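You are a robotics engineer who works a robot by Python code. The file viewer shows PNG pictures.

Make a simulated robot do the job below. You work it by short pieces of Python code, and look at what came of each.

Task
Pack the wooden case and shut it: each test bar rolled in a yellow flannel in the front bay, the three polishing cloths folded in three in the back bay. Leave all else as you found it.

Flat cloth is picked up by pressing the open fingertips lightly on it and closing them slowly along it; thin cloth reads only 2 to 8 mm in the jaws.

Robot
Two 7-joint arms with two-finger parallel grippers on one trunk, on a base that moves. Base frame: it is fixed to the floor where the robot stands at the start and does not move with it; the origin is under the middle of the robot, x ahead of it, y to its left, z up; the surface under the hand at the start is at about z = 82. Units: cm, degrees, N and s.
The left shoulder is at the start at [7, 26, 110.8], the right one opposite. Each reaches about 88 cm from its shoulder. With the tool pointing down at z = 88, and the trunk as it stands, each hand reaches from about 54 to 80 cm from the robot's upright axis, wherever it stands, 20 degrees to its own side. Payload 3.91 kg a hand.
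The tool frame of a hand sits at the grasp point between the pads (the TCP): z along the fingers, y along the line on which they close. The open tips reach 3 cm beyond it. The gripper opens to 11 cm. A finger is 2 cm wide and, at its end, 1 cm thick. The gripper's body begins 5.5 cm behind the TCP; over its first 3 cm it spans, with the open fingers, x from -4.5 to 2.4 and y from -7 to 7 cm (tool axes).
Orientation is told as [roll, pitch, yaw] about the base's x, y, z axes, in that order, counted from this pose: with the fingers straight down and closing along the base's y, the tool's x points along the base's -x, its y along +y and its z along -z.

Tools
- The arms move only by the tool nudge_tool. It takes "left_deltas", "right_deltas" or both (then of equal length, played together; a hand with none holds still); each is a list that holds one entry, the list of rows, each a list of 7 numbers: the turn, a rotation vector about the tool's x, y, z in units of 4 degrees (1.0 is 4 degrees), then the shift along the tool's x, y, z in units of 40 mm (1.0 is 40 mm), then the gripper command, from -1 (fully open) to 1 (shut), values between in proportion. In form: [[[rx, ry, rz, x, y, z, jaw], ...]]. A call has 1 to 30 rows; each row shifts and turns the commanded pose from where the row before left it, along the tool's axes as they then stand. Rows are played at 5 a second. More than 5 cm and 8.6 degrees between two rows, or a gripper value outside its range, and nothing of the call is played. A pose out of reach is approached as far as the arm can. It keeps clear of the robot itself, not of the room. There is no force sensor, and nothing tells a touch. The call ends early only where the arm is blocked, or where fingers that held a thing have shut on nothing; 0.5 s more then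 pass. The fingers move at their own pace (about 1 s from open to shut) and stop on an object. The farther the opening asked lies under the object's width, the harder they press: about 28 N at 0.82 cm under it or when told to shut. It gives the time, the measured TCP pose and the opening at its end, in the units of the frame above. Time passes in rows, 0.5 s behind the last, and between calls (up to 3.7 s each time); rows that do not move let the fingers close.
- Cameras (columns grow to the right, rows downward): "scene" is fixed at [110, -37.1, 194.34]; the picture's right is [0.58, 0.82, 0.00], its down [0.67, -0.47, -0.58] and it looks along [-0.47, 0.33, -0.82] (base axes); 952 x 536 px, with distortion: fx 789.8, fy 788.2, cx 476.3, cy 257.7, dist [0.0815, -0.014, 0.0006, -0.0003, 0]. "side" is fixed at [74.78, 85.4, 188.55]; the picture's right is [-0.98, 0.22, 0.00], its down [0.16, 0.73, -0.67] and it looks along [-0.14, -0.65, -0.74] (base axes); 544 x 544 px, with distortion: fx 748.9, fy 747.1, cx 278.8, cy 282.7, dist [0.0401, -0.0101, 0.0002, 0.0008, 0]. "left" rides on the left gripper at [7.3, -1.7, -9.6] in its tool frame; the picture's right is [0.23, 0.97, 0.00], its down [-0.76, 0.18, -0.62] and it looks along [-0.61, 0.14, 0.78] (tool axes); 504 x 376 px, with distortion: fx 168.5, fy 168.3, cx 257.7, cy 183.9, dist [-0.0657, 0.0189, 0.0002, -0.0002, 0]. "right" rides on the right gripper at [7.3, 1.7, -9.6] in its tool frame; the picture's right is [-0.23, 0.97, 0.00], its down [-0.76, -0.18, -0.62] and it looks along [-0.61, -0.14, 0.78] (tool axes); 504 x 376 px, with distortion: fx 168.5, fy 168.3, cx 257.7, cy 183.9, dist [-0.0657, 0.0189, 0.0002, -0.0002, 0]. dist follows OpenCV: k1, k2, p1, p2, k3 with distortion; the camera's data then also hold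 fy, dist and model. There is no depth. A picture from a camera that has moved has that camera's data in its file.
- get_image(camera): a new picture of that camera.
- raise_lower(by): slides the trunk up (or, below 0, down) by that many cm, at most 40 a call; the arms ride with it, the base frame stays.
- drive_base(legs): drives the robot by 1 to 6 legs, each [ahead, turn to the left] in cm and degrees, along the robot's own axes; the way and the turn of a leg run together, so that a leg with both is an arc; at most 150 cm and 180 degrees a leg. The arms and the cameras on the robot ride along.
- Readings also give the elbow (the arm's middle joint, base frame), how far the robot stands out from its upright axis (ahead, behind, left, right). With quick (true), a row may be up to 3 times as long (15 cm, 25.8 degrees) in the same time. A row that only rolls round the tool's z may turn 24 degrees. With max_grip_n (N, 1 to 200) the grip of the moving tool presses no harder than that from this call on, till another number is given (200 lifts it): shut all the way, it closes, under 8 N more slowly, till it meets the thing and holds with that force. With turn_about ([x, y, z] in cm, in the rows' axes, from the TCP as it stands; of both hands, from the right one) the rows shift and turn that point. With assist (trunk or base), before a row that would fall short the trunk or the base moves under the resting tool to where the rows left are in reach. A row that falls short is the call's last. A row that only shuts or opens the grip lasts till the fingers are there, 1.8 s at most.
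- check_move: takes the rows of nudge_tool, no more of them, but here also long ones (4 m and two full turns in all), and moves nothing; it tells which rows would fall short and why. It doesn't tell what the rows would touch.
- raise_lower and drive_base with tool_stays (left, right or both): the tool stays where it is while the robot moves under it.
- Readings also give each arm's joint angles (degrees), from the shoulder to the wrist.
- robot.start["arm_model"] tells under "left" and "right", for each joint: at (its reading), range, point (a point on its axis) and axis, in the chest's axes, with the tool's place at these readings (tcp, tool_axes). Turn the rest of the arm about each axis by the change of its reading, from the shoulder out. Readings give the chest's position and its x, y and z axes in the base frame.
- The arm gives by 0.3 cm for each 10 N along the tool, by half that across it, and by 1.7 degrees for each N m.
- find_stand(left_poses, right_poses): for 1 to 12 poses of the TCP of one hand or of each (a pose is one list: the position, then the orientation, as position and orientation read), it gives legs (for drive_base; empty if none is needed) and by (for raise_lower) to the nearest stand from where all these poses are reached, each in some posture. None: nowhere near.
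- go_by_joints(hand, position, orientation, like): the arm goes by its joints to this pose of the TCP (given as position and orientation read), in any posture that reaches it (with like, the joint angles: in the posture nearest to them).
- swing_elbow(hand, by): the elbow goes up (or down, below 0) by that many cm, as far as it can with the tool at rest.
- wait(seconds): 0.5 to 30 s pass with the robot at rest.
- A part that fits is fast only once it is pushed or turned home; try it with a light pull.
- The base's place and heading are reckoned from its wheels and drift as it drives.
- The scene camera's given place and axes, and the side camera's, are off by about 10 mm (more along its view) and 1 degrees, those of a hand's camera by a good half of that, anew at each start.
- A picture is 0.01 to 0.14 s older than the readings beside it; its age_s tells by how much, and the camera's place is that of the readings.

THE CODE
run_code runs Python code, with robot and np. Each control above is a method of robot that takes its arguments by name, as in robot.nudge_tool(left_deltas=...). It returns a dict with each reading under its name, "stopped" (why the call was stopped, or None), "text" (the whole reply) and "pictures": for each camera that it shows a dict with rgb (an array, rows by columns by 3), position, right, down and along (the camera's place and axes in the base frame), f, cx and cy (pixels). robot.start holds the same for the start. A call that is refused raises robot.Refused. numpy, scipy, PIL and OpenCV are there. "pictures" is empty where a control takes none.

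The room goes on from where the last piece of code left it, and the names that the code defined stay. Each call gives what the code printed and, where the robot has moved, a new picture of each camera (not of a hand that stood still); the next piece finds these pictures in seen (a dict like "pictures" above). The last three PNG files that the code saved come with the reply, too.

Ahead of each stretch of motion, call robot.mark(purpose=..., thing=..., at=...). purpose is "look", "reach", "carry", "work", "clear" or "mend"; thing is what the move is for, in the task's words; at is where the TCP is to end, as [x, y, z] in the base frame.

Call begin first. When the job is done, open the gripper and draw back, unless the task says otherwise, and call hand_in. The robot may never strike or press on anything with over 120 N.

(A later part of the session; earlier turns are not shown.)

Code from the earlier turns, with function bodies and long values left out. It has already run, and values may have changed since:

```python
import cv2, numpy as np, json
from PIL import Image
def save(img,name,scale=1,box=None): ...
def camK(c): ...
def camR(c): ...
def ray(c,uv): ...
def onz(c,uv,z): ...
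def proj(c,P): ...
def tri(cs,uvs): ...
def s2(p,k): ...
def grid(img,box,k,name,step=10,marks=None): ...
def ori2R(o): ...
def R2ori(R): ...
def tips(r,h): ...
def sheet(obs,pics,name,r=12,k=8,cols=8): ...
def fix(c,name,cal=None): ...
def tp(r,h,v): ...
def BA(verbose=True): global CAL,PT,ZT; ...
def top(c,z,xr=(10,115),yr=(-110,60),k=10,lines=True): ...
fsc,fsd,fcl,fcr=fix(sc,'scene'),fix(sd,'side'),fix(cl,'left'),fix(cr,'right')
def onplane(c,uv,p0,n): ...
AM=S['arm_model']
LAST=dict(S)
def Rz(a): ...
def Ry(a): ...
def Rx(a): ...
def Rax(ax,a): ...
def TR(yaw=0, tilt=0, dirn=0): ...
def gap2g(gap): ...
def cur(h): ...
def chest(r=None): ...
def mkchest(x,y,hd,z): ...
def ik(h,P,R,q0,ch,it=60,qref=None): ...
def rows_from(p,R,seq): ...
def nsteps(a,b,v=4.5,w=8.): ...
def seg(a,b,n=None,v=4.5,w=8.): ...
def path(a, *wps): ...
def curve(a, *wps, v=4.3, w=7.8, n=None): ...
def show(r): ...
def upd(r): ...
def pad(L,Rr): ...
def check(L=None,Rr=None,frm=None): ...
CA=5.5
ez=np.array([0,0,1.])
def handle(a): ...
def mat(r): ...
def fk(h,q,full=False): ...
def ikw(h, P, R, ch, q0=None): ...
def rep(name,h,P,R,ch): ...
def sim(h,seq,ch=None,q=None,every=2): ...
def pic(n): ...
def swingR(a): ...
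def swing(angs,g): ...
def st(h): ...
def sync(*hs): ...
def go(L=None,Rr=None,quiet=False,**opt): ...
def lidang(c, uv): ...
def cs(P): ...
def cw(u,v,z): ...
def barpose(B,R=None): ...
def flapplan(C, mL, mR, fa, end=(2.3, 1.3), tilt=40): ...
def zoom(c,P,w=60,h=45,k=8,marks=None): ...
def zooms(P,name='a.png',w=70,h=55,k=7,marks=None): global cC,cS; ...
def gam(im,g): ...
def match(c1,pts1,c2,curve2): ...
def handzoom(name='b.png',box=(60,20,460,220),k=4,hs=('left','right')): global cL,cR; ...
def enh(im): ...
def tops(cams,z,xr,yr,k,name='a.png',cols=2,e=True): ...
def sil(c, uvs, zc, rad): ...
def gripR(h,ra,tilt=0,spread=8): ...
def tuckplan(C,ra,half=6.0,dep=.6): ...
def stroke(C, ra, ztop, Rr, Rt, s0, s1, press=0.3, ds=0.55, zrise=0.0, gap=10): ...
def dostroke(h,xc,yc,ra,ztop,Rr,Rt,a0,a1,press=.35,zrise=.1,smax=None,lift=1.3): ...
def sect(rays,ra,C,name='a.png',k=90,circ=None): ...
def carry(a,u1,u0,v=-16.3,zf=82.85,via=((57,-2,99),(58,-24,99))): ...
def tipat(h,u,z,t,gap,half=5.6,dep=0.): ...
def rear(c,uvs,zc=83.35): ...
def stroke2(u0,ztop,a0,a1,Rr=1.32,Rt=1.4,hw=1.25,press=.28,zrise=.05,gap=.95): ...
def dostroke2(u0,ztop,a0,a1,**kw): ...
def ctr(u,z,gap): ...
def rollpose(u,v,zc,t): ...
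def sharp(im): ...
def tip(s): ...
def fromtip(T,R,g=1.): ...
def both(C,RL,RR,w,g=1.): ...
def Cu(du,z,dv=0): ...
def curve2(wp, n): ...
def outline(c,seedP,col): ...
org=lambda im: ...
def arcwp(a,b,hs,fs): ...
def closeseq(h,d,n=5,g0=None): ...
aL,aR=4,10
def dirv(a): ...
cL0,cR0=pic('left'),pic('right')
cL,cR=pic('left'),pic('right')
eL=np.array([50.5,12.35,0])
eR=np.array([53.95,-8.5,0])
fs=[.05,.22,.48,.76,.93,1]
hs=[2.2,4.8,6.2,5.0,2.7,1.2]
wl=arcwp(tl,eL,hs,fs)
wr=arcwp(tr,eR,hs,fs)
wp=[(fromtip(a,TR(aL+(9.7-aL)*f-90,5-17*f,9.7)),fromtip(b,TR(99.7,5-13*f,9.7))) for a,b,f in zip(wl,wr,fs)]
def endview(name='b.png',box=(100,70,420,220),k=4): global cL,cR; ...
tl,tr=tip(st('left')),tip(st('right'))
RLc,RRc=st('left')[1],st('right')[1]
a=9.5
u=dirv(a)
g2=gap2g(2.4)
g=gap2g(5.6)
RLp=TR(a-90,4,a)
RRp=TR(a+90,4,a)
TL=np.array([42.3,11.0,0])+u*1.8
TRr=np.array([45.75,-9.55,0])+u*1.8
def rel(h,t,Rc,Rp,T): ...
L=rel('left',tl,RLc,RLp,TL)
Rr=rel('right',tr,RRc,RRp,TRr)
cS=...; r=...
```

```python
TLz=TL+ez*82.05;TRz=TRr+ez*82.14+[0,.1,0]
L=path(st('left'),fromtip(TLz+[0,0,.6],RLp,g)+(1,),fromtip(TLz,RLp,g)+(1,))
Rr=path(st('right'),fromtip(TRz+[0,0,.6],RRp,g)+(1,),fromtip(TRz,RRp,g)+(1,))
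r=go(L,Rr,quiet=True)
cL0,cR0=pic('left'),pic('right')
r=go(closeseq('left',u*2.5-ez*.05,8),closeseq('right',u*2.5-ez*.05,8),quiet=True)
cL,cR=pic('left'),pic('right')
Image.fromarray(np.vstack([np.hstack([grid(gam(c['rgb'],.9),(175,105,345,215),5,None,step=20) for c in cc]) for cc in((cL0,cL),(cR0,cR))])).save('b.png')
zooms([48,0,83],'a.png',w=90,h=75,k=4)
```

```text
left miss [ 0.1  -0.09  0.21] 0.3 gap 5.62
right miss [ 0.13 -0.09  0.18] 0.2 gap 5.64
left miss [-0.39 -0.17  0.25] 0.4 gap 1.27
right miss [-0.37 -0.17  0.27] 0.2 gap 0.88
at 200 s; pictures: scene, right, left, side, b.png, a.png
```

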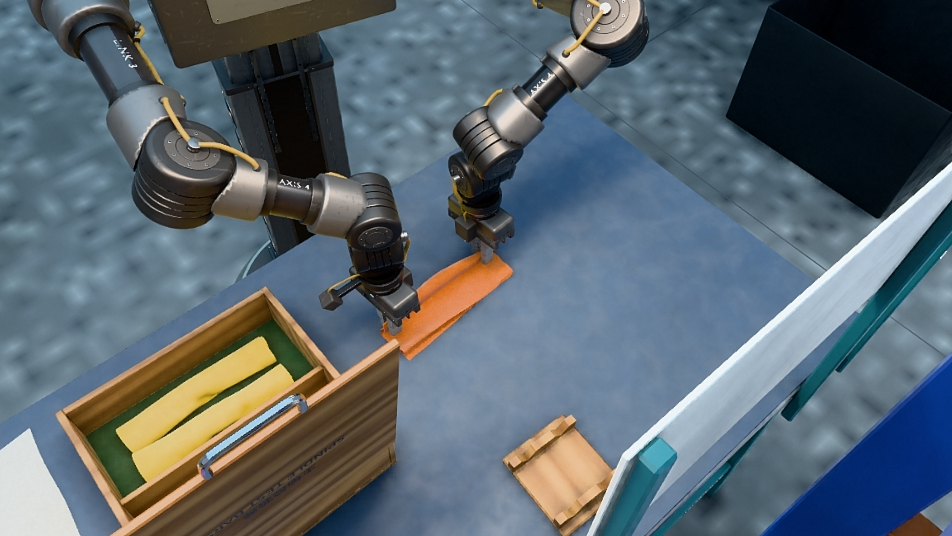

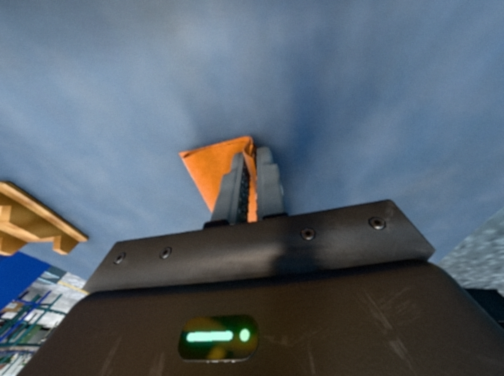

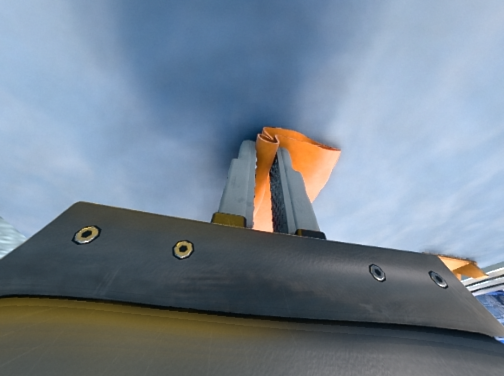

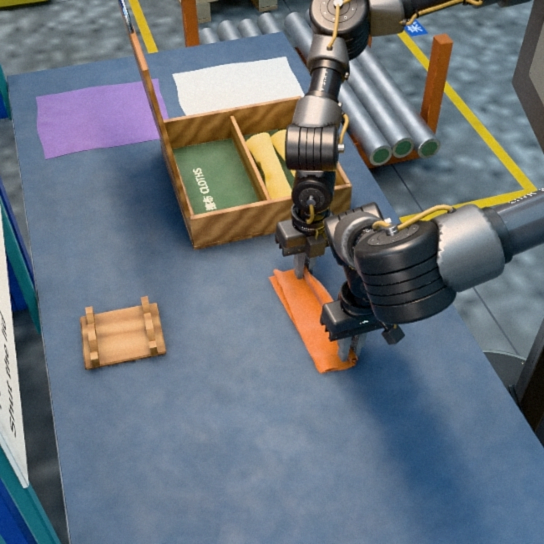

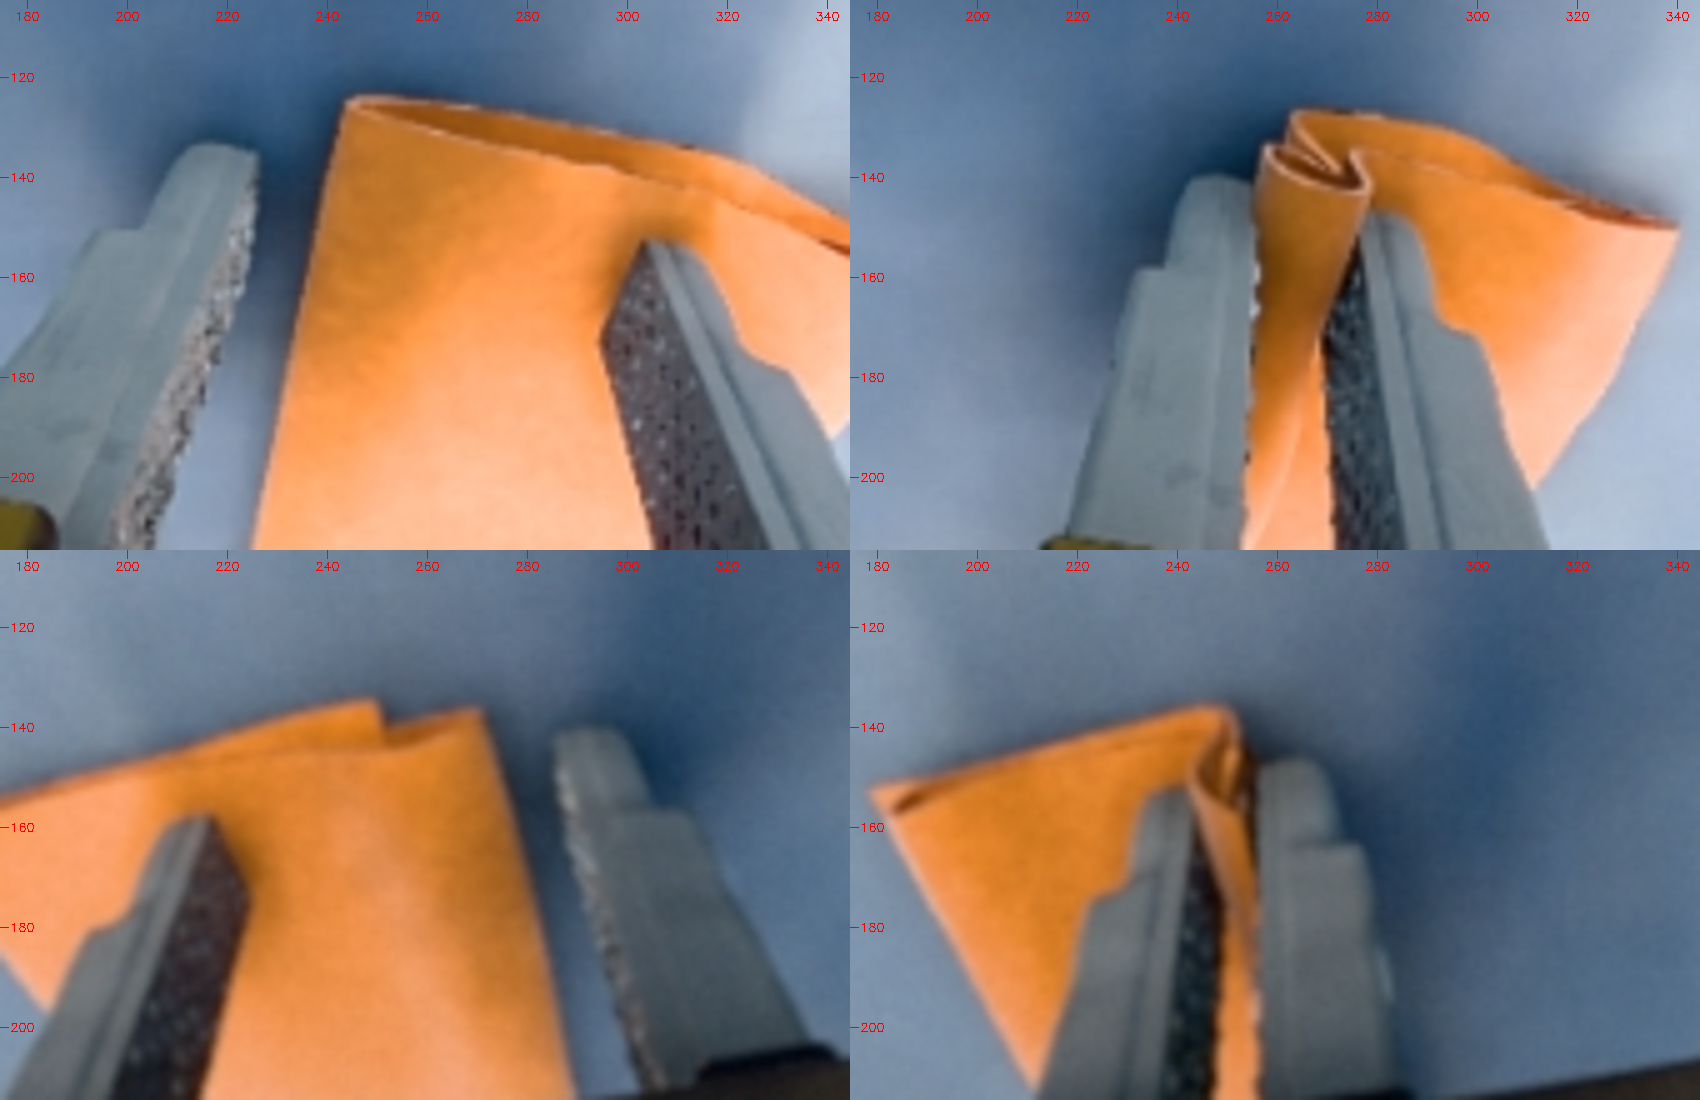

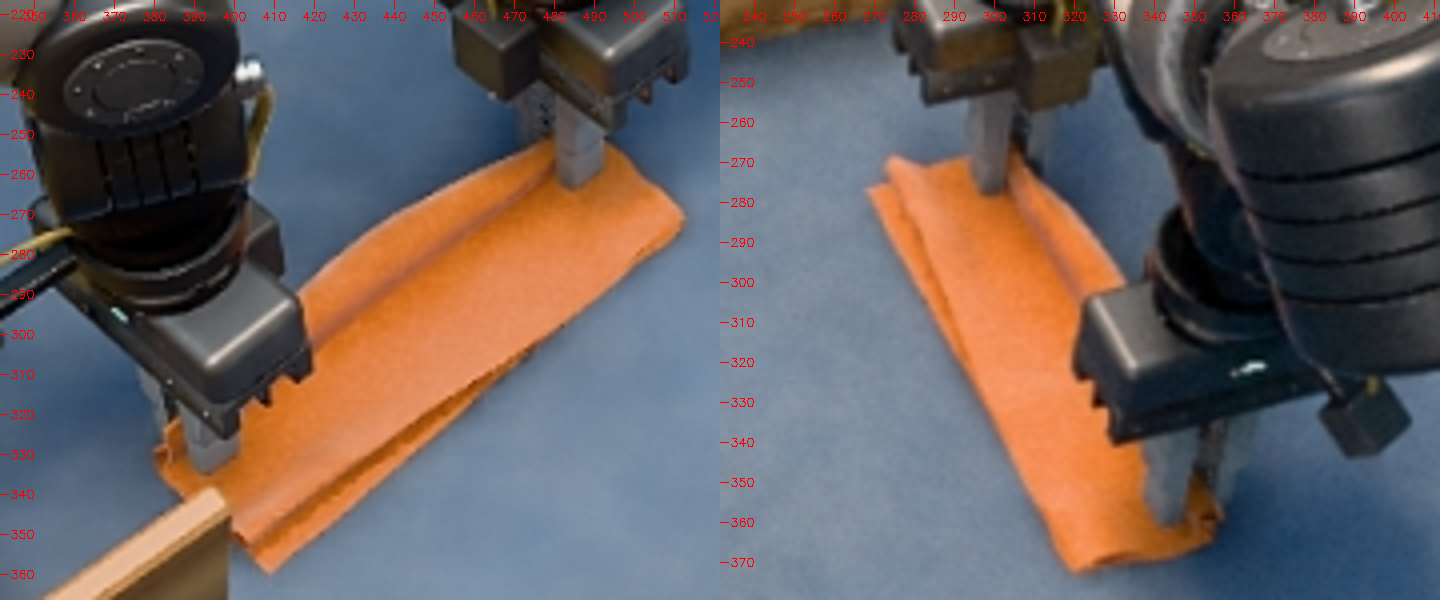

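```python
import itertools,time
def margin(h,P,R,ch):
    q0={'left':[85,22,-120,100,-64,-10,90],'right':[85,10,-118,90,-64,0,70]}[h]
    q,e,m,pts=ikw(h,P,R,ch,q0)
    rg=np.array(AM[h]['range']);m=np.minimum(q-rg[:,0],rg[:,1]-q).min()
    return (m if e<.3 else -e)
sets={
'bay':[('left',cw(23.7,-5.9,86.3),TR(CA-90,4,CA)),('right',cw(23.7,-26.7,86.3),TR(CA+90,4,CA)),('right',cw(22,-26.7,101),TR(CA+90,4,CA))],
'wnear':[('left',[35,-64,85],TR(CA-180)),('right',[37,-83.5,85],TR(CA-180))],
'wmid':[('left',[53,-63,85],TR(CA-180,35,CA+180)),('right',[55,-82,85],TR(CA-180,35,CA+180))],
'wfar':[('left',[63,-60.5,86],TR(CA-90,0,CA)),('right',[64.7,-82.7,86],TR(CA+90,0,CA))],
'pnear':[('left',[70.5,-63,85],TR(CA-180,25,CA)),('right',[71,-80,85],TR(CA-180,25,CA))]}
t0=time.time()
for x,y,hd,z in itertools.product((3,8),(-48,-55),(-12,-3,6),(126,)):
    ch=mkchest(x,y,hd,z)
    print((x,y,hd,z),{k:[int(margin(h,P,R,ch)) for h,P,R in v] for k,v in sets.items()})
print(time.time()-t0)
save(fsd['rgb'],'a.png',2,box=(250,0,544,300))
```

```text
(3, -48, -12, 126) {'bay': [20, -14, -4], 'wnear': [4, 20], 'wmid': [-4, -26], 'wfar': [7, 20], 'pnear': [-5, 35]}
(3, -48, -3, 126) {'bay': [21, 7, 12], 'wnear': [-3, 18], 'wmid': [-8, -12], 'wfar': [-8, 19], 'pnear': [-18, 36]}
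(3, -48, 6, 126) {'bay': [21, 19, 20], 'wnear': [-11, 12], 'wmid': [-15, 4], 'wfar': [-21, 20], 'pnear': [-28, 37]}
(3, -55, -12, 126) {'bay': [20, -22, -17], 'wnear': [12, 20], 'wmid': [11, -23], 'wfar': [18, 19], 'pnear': [18, 29]}
(3, -55, -3, 126) {'bay': [21, -11, -1], 'wnear': [5, 16], 'wmid': [-6, -9], 'wfar': [3, 19], 'pnear': [-5, 36]}
(3, -55, 6, 126) {'bay': [21, 10, 14], 'wnear': [-1, 9], 'wmid': [-10, 7], 'wfar': [-11, 20], 'pnear': [-17, 37]}
(8, -48, -12, 126) {'bay': [20, -2, 3], 'wnear': [1, 16], 'wmid': [6, -8], 'wfar': [13, 20], 'pnear': [8, 36]}
(8, -48, -3, 126) {'bay': [20, 13, 15], 'wnear': [-5, 10], 'wmid': [-7, 6], 'wfar': [-5, 20], 'pnear': [-13, 37]}
(8, -48, 6, 126) {'bay': [21, 20, 21], 'wnear': [-12, 4], 'wmid': [-17, 11], 'wfar': [-21, 20], 'pnear': [-32, 38]}
(8, -55, -12, 126) {'bay': [20, -18, -10], 'wnear': [7, 14], 'wmid': [19, -5], 'wfar': [19, 19], 'pnear': [19, 36]}
(8, -55, -3, 126) {'bay': [20, 0, 4], 'wnear': [2, 7], 'wmid': [2, 8], 'wfar': [11, 20], 'pnear': [8, 36]}
(8, -55, 6, 126) {'bay': [21, 14, 16], 'wnear': [-3, 1], 'wmid': [-9, 13], 'wfar': [-7, 20], 'pnear': [-8, 36]}
1.6146154403686523
at 200 s; pictures: a.png
```

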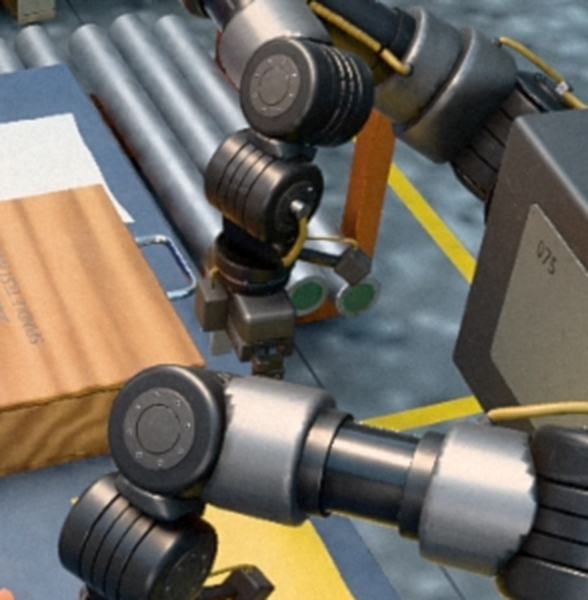

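```python
print('line',onz(cS,[(531,192),(400,221),(460,100)],0))
for z in(0,10,20,30): print(z,onz(cS,[(380,165),(427,158),(425,160),(385,168)],z).round(0).tolist())
print('table',onz(cS,[(283,32),(7,77)],82))
for x,y,z in itertools.product((3,6),(-56,-60),(126,130.8)):
  for hd,ks in((-14,('wnear','wmid','wfar','pnear')),(-7,('wnear','wmid','wfar','pnear')),(14,('bay',)),(20,('bay',))):
    ch=mkchest(x,y,hd,z)
    print((x,y,hd,z),{k:[int(margin(h,P,R,ch)) for h,P,R in sets[k]] for k in ks})
print({k:v for k,v in LAST.items() if 'stand' in k or 'out' in k or 'reach' in k})
cS=pic('side');save(cS['rgb'],'a.png',3,box=(270,0,544,420))
```

```text
line [[ -63.39 -106.05    0.  ]
 [ -10.22 -101.02   -0.  ]
 [ -59.03 -168.42    0.  ]]
0 [[-13.0, -133.0, 0.0], [-32.0, -134.0, 0.0], [-31.0, -133.0, 0.0], [-14.0, -131.0, 0.0]]
10 [[-8.0, -122.0, 10.0], [-26.0, -122.0, 10.0], [-25.0, -121.0, 10.0], [-9.0, -120.0, 10.0]]
20 [[-3.0, -110.0, 20.0], [-21.0, -110.0, 20.0], [-20.0, -109.0, 20.0], [-5.0, -108.0, 20.0]]
30 [[1.0, -98.0, 30.0], [-15.0, -99.0, 30.0], [-14.0, -98.0, 30.0], [0.0, -97.0, 30.0]]
table [[ 34.49 -97.95  82.  ]
 [107.14 -90.51  82.  ]]
(3, -56, -14, 126) {'wnear': [15, 20], 'wmid': [17, -25], 'wfar': [19, 14], 'pnear': [22, 24]}
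(3, -56, -7, 126) {'wnear': [10, 19], 'wmid': [1, -16], 'wfar': [14, 19], 'pnear': [11, 36]}
(3, -56, 14, 126) {'bay': [20, 19, 19]}
(3, -56, 20, 126) {'bay': [19, 20, 19]}
(3, -56, -14, 130.8) {'wnear': [16, 21], 'wmid': [10, -28], 'wfar': [20, -1], 'pnear': [21, 20]}
(3, -56, -7, 130.8) {'wnear': [11, 20], 'wmid': [-6, -21], 'wfar': [11, 20], 'pnear': [7, 34]}
(3, -56, 14, 130.8) {'bay': [22, 19, 19]}
(3, -56, 20, 130.8) {'bay': [17, 20, 19]}
(3, -60, -14, 126) {'wnear': [18, 20], 'wmid': [21, -24], 'wfar': [20, 10], 'pnear': [23, 19]}
(3, -60, -7, 126) {'wnear': [14, 19], 'wmid': [9, -16], 'wfar': [18, 19], 'pnear': [18, 32]}
(3, -60, 14, 126) {'bay': [21, 15, 18]}
(3, -60, 20, 126) {'bay': [20, 19, 19]}
(3, -60, -14, 130.8) {'wnear': [18, 21], 'wmid': [18, -27], 'wfar': [20, -2], 'pnear': [27, 15]}
(3, -60, -7, 130.8) {'wnear': [15, 20], 'wmid': [0, -21], 'wfar': [19, 20], 'pnear': [16, 30]}
(3, -60, 14, 130.8) {'bay': [22, 12, 18]}
(3, -60, 20, 130.8) {'bay': [20, 20, 19]}
(6, -56, -14, 126) {'wnear': [12, 19], 'wmid': [22, -18], 'wfar': [20, 18], 'pnear': [20, 29]}
(6, -56, -7, 126) {'wnear': [7, 13], 'wmid': [9, -2], 'wfar': [18, 20], 'pnear': [14, 36]}
(6, -56, 14, 126) {'bay': [21, 19, 20]}
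(6, -56, 20, 126) {'bay': [20, 20, 20]}
(6, -56, -14, 130.8) {'wnear': [13, 20], 'wmid': [19, -22], 'wfar': [20, 20], 'pnear': [23, 27]}
(6, -56, -7, 130.8) {'wnear': [8, 20], 'wmid': [5, -10], 'wfar': [16, 21], 'pnear': [12, 36]}
(6, -56, 14, 130.8) {'bay': [22, 19, 20]}
(6, -56, 20, 130.8) {'bay': [21, 20, 20]}
(6, -60, -14, 126) {'wnear': [15, 20], 'wmid': [22, -17], 'wfar': [20, 18], 'pnear': [21, 25]}
(6, -60, -7, 126) {'wnear': [11, 14], 'wmid': [16, -3], 'wfar': [19, 19], 'pnear': [20, 36]}
(6, -60, 14, 126) {'bay': [21, 17, 19]}
(6, -60, 20, 126) {'bay': [21, 19, 20]}
(6, -60, -14, 130.8) {'wnear': [17, 20], 'wmid': [22, -22], 'wfar': [21, 15], 'pnear': [25, 22]}
(6, -60, -7, 130.8) {'wnear': [13, 19], 'wmid': [12, -11], 'wfar': [19, 20], 'pnear': [19, 34]}
(6, -60, 14, 130.8) {'bay': [23, 16, 19]}
(6, -60, 20, 130.8) {'bay': [22, 20, 20]}
{'stands out': [56.0, 28.0, 45.0, 32.0], "left joints allow a turn about the tool's z of": [280.0, -70.0], "right joints allow a turn about the tool's z of": [120.0, -250.0]}
at 200 s; pictures: a.png
```

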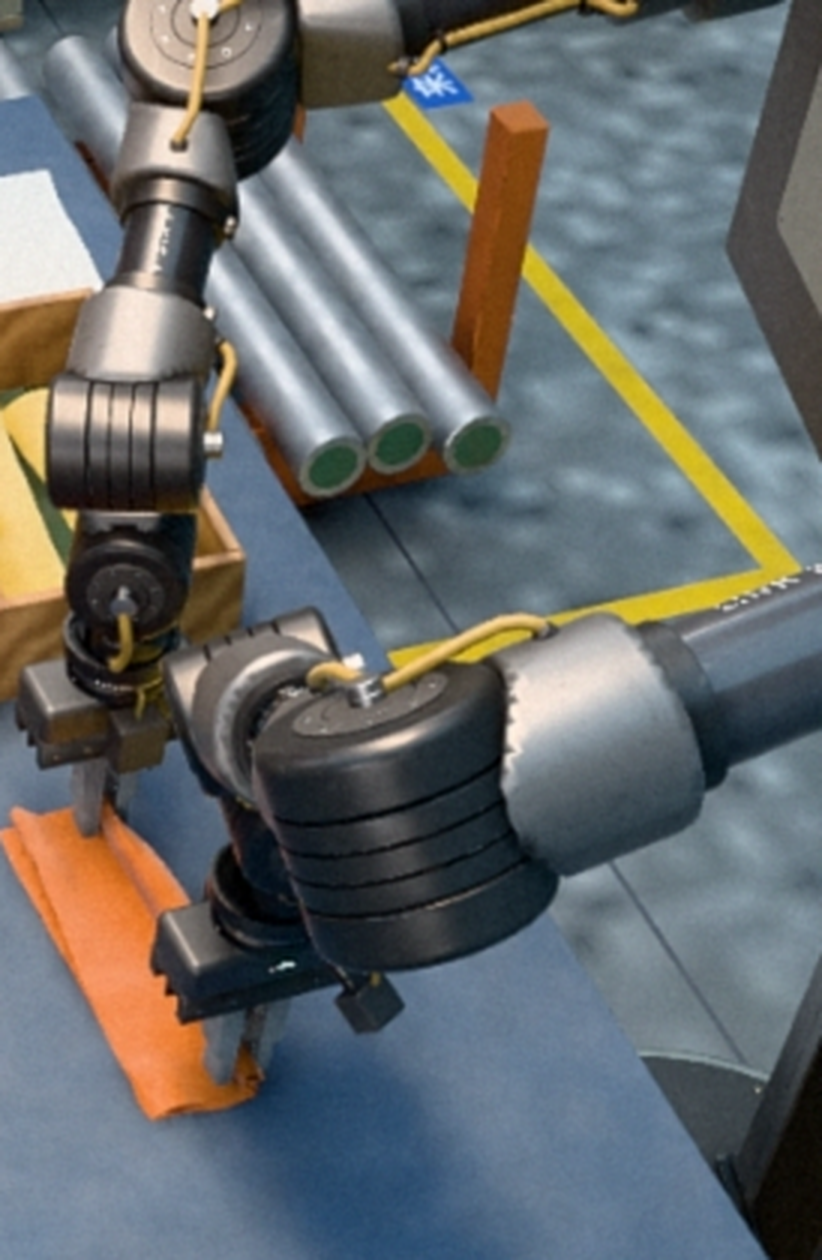

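```python
tl,tr=tip(st('left')),tip(st('right'));W=np.linalg.norm(tl-tr);Cp=(tl+tr)/2;print(W,Cp)
def pk(C,a,tilt=4,w=None,g=1.):
    w=w or W;C=np.array(C,float);return fromtip(C+dirv(a+90)*w/2,TR(a-90,tilt,a),g),fromtip(C-dirv(a+90)*w/2,TR(a+90,tilt,a),g)
L,Rr=curve2([pk(Cp+[.3,0,3],9.5),pk([47,0,93],2),pk([44,-4,100],-10)],8)
r=check(L,Rr)
if 'every row' in r['text']:
    robot.mark(purpose='carry',thing='orange polishing cloth',at=[float(x) for x in cw(23.7,-26.7,86.3)])
    r=go(L,Rr);endview(box=(150,70,370,220),k=5);zooms([45,-4,97],'a.png',w=90,h=85,k=4)
```

```text
20.739168257189103 [48.27  1.48 82.05]
every row is in reach
left [45.47, 6.13, 103.01] [4.2, 0.1, -99.9] gap 1.25 q [103.9, 17.8, -112.8, 121.4, -68.3, -2.2, 100.5] elb [48.1, 27.6, 138.5]
right [41.94, -14.41, 102.93] [-4.1, 0.1, 80.2] gap 0.34 q [102.1, 9.5, -109.5, 116.3, -70.4, -0.8, 106.0] elb [39.0, -35.9, 137.7]
t 201.9 base [-0.26, 0.19, -9.2] chest [0.01, -0.04, 130.78] stopped None
left miss [-0.12 -0.12  0.02] 0.2 gap 1.25
right miss [-0.05 -0.23 -0.06] 0.2 gap 0.34
at 203 s; pictures: scene, right, left, side, b.png, a.png
```

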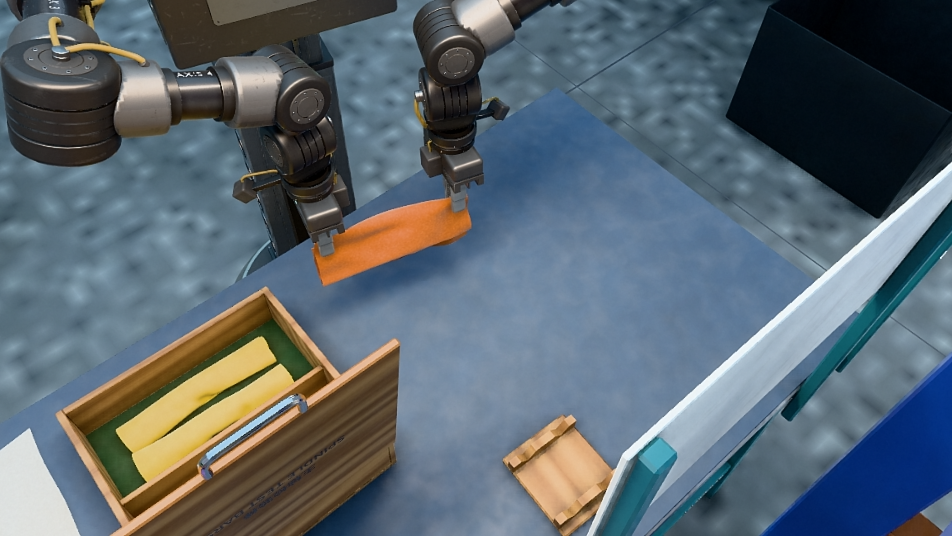

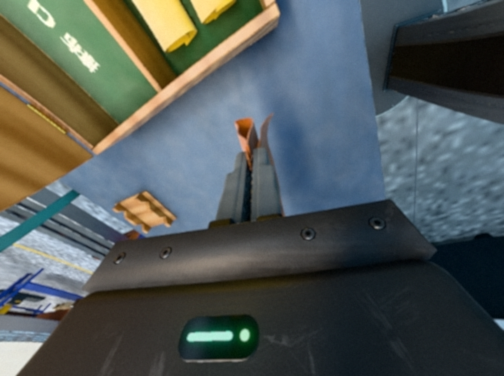

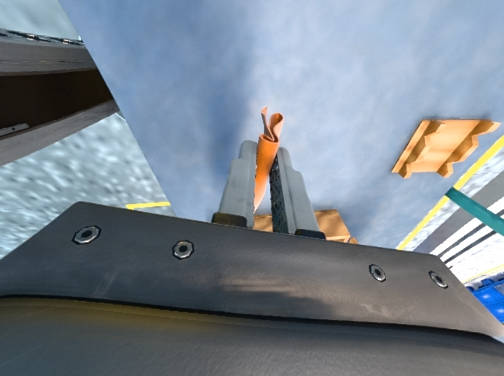

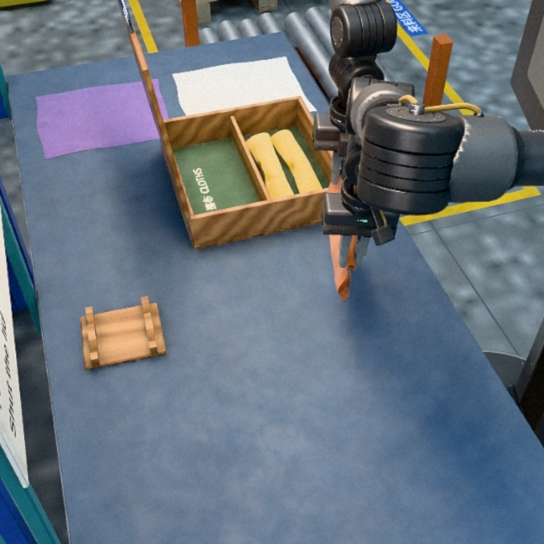

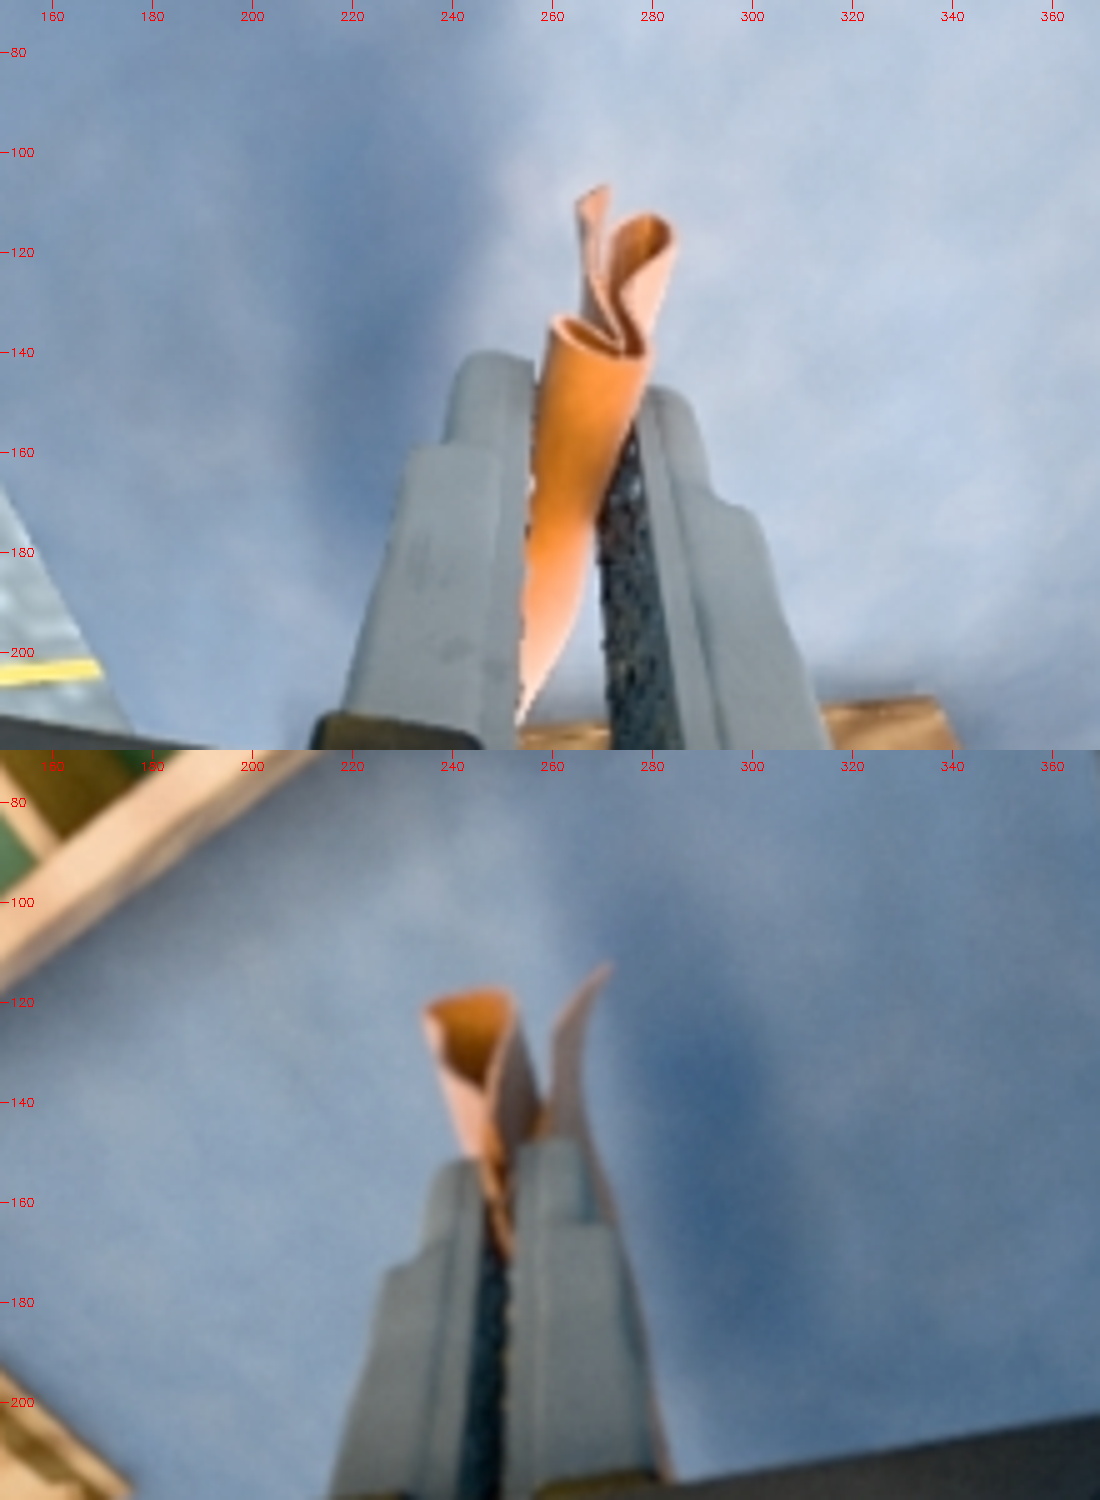

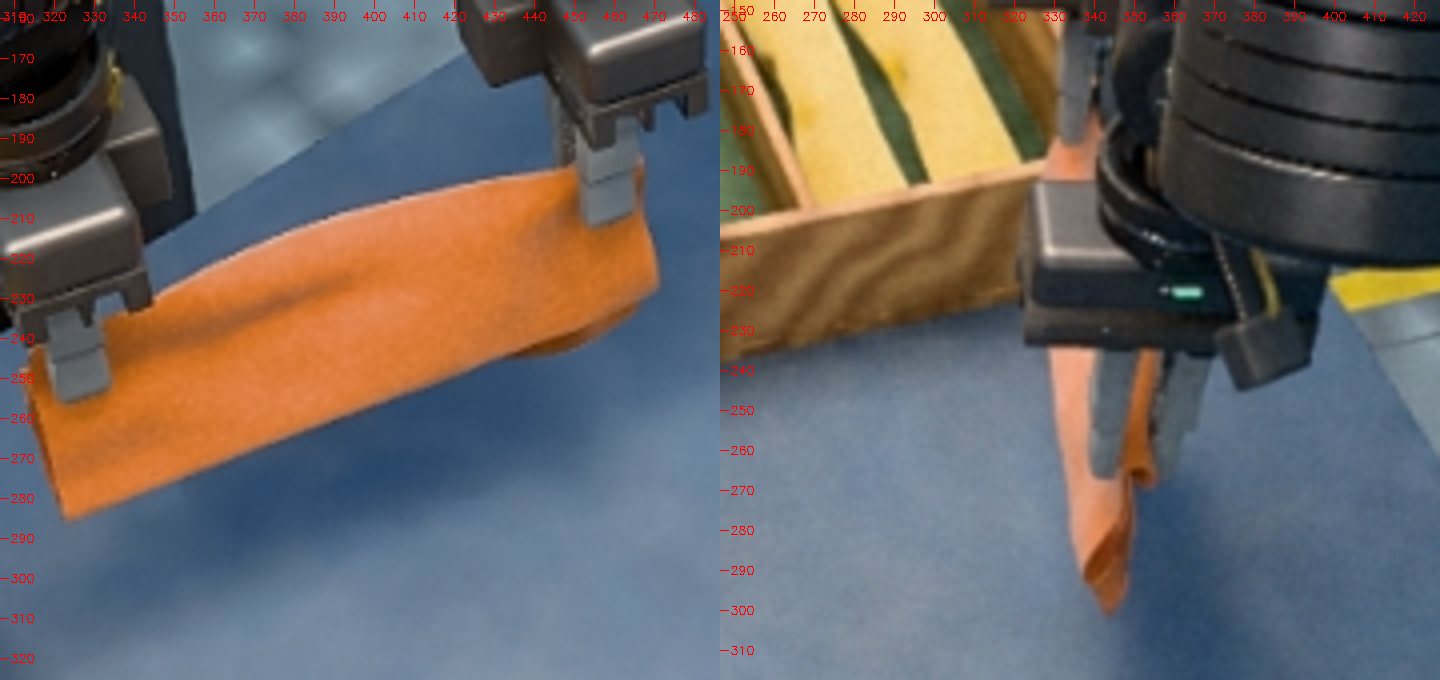

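```python
bx,by,bh=LAST['robot x, y, heading'];tx,ty,th=6,-57.5,15
b=np.degrees(np.arctan2(ty-by,tx-bx));d=np.hypot(tx-bx,ty-by)
legs=[[0,float(b-bh)],[float(d),0],[0,float(th-b)]];print(legs)
r=robot.drive_base(legs=legs);upd(r);sync();show(r);print(r['text'][:300])
cC=pic('scene');cS=pic('side')
mk=np.vstack([tips(r,'left'),tips(r,'right')]);zooms(mk.mean(0),'a.png',w=90,h=85,k=4,marks=mk)
```

```text
[[0, -74.60700815544317], [58.02864551236742, 0], [0, 98.80700815544317]]
left [45.67, -35.5, 103.0] [4.2, 0.0, -76.9] gap 0.65 q [103.8, 17.9, -112.7, 121.4, -68.4, -2.2, 100.5] elb [39.7, -14.7, 138.4]
right [50.39, -55.81, 102.84] [-3.9, 0.0, 103.2] gap 0.34 q [101.9, 9.6, -109.4, 116.2, -70.4, -0.7, 105.8] elb [56.1, -76.9, 137.6]
t 214.1 base [6.13, -59.47, 13.8] chest [6.21, -58.9, 130.78] stopped None
t: 214.1
left_position: [45.67, -35.5, 103.0]
left_orientation: [4.2, 0.0, -76.9]
left_finger_gap: 0.65
left_joint angles: [103.8, 17.9, -112.7, 121.4, -68.4, -2.2, 100.5]
left_elbow: [39.7, -14.7, 138.4]
right_position: [50.39, -55.81, 102.84]
right_orientation: [-3.9, 0.0, 103.2]
right_finger_gap:
at 214 s; pictures: scene, right, left, side, a.png
```

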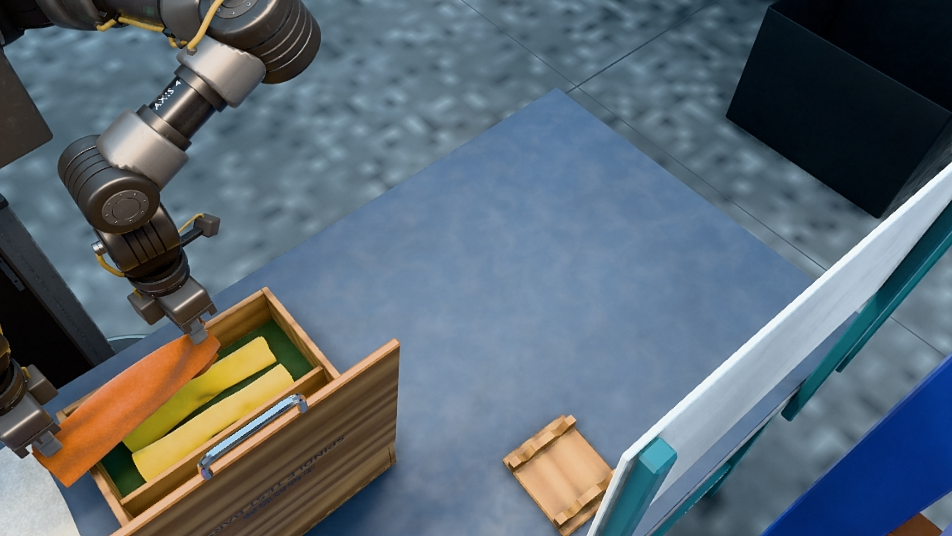

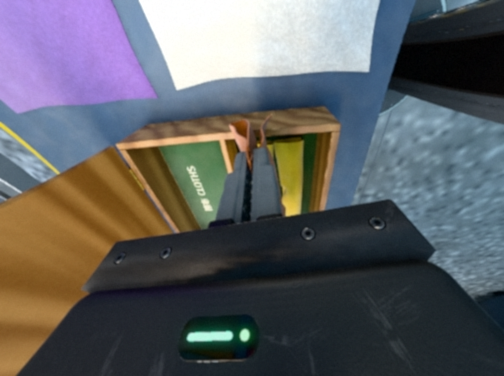

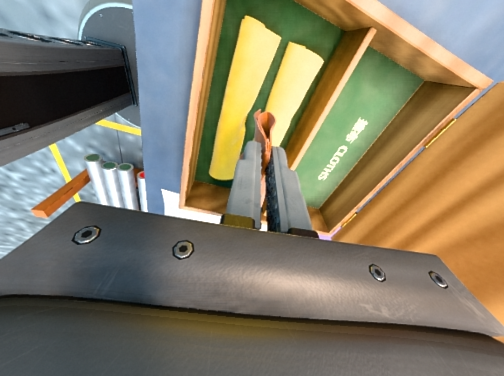

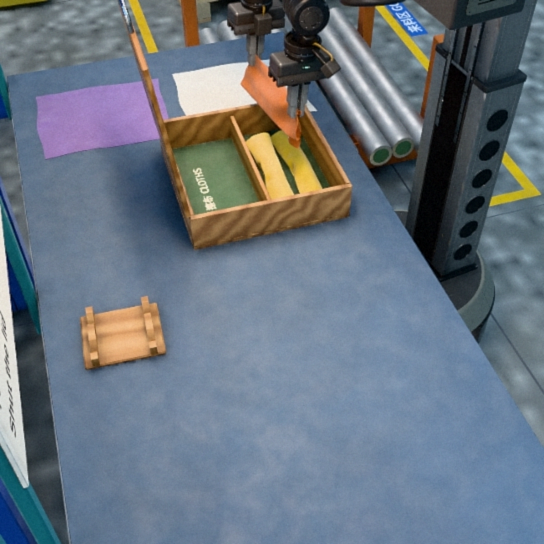

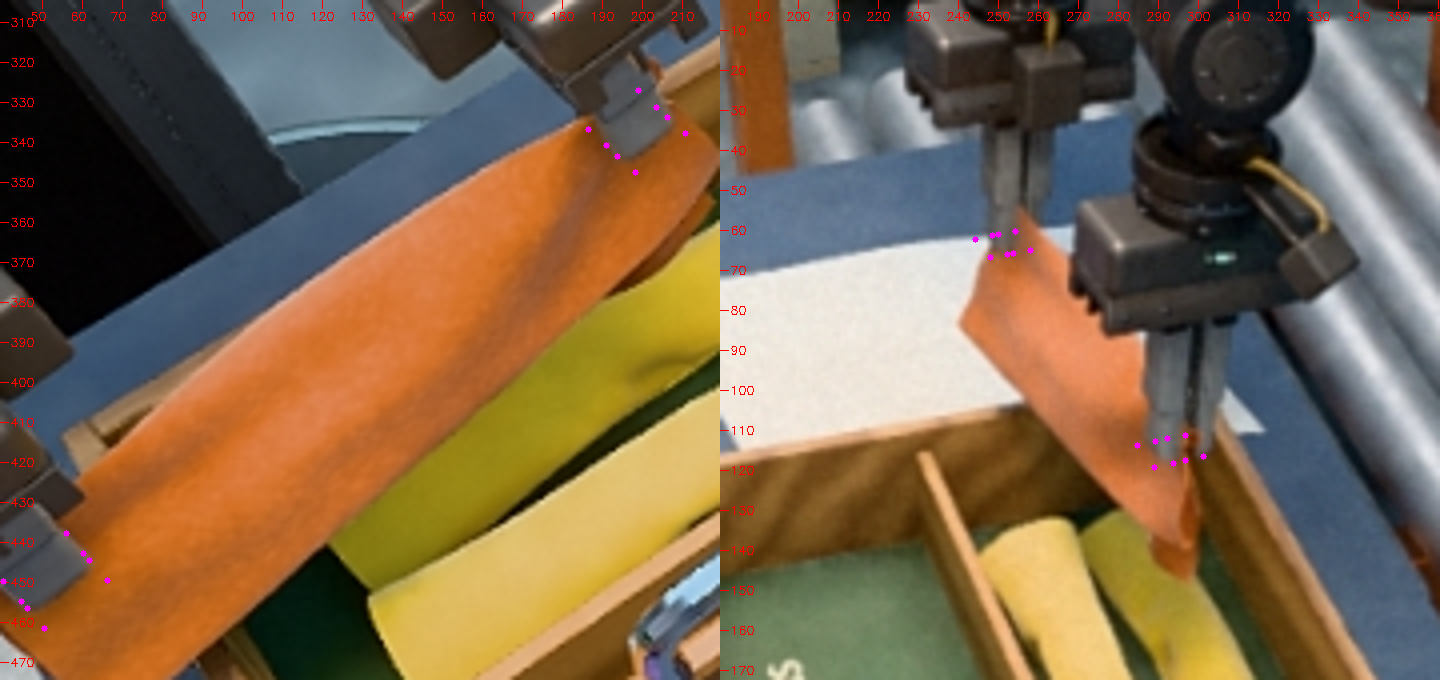

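```python
cL,cR=pic('left'),pic('right')
def casemarks():
    P=[]
    for u_ in np.arange(0,33.3,3.32): P+=[cw(u_,0,90.6),cw(u_,-32.7,90.6)]
    for v_ in np.arange(0,-32.8,-3.27): P+=[cw(0,v_,90.6),cw(33.2,v_,90.6),cw(16.4,v_,89.4)]
    return np.array(P)
a=grid(gam(cR['rgb'],.7),(100,60,380,220),5,None,step=20,marks=proj(cR,casemarks()))
b=grid(cL['rgb'],(165,0,504,240),4,None,step=20,marks=proj(cL,casemarks()))
Image.fromarray(a).save('a.png');Image.fromarray(b).save('b.png')
a=grid(cC['rgb'],(40,270,350,536),4,None,step=20,marks=proj(cC,casemarks()));Image.fromarray(a).save('c.png')
```

```text
at 214 s; pictures: a.png, b.png, c.png
```

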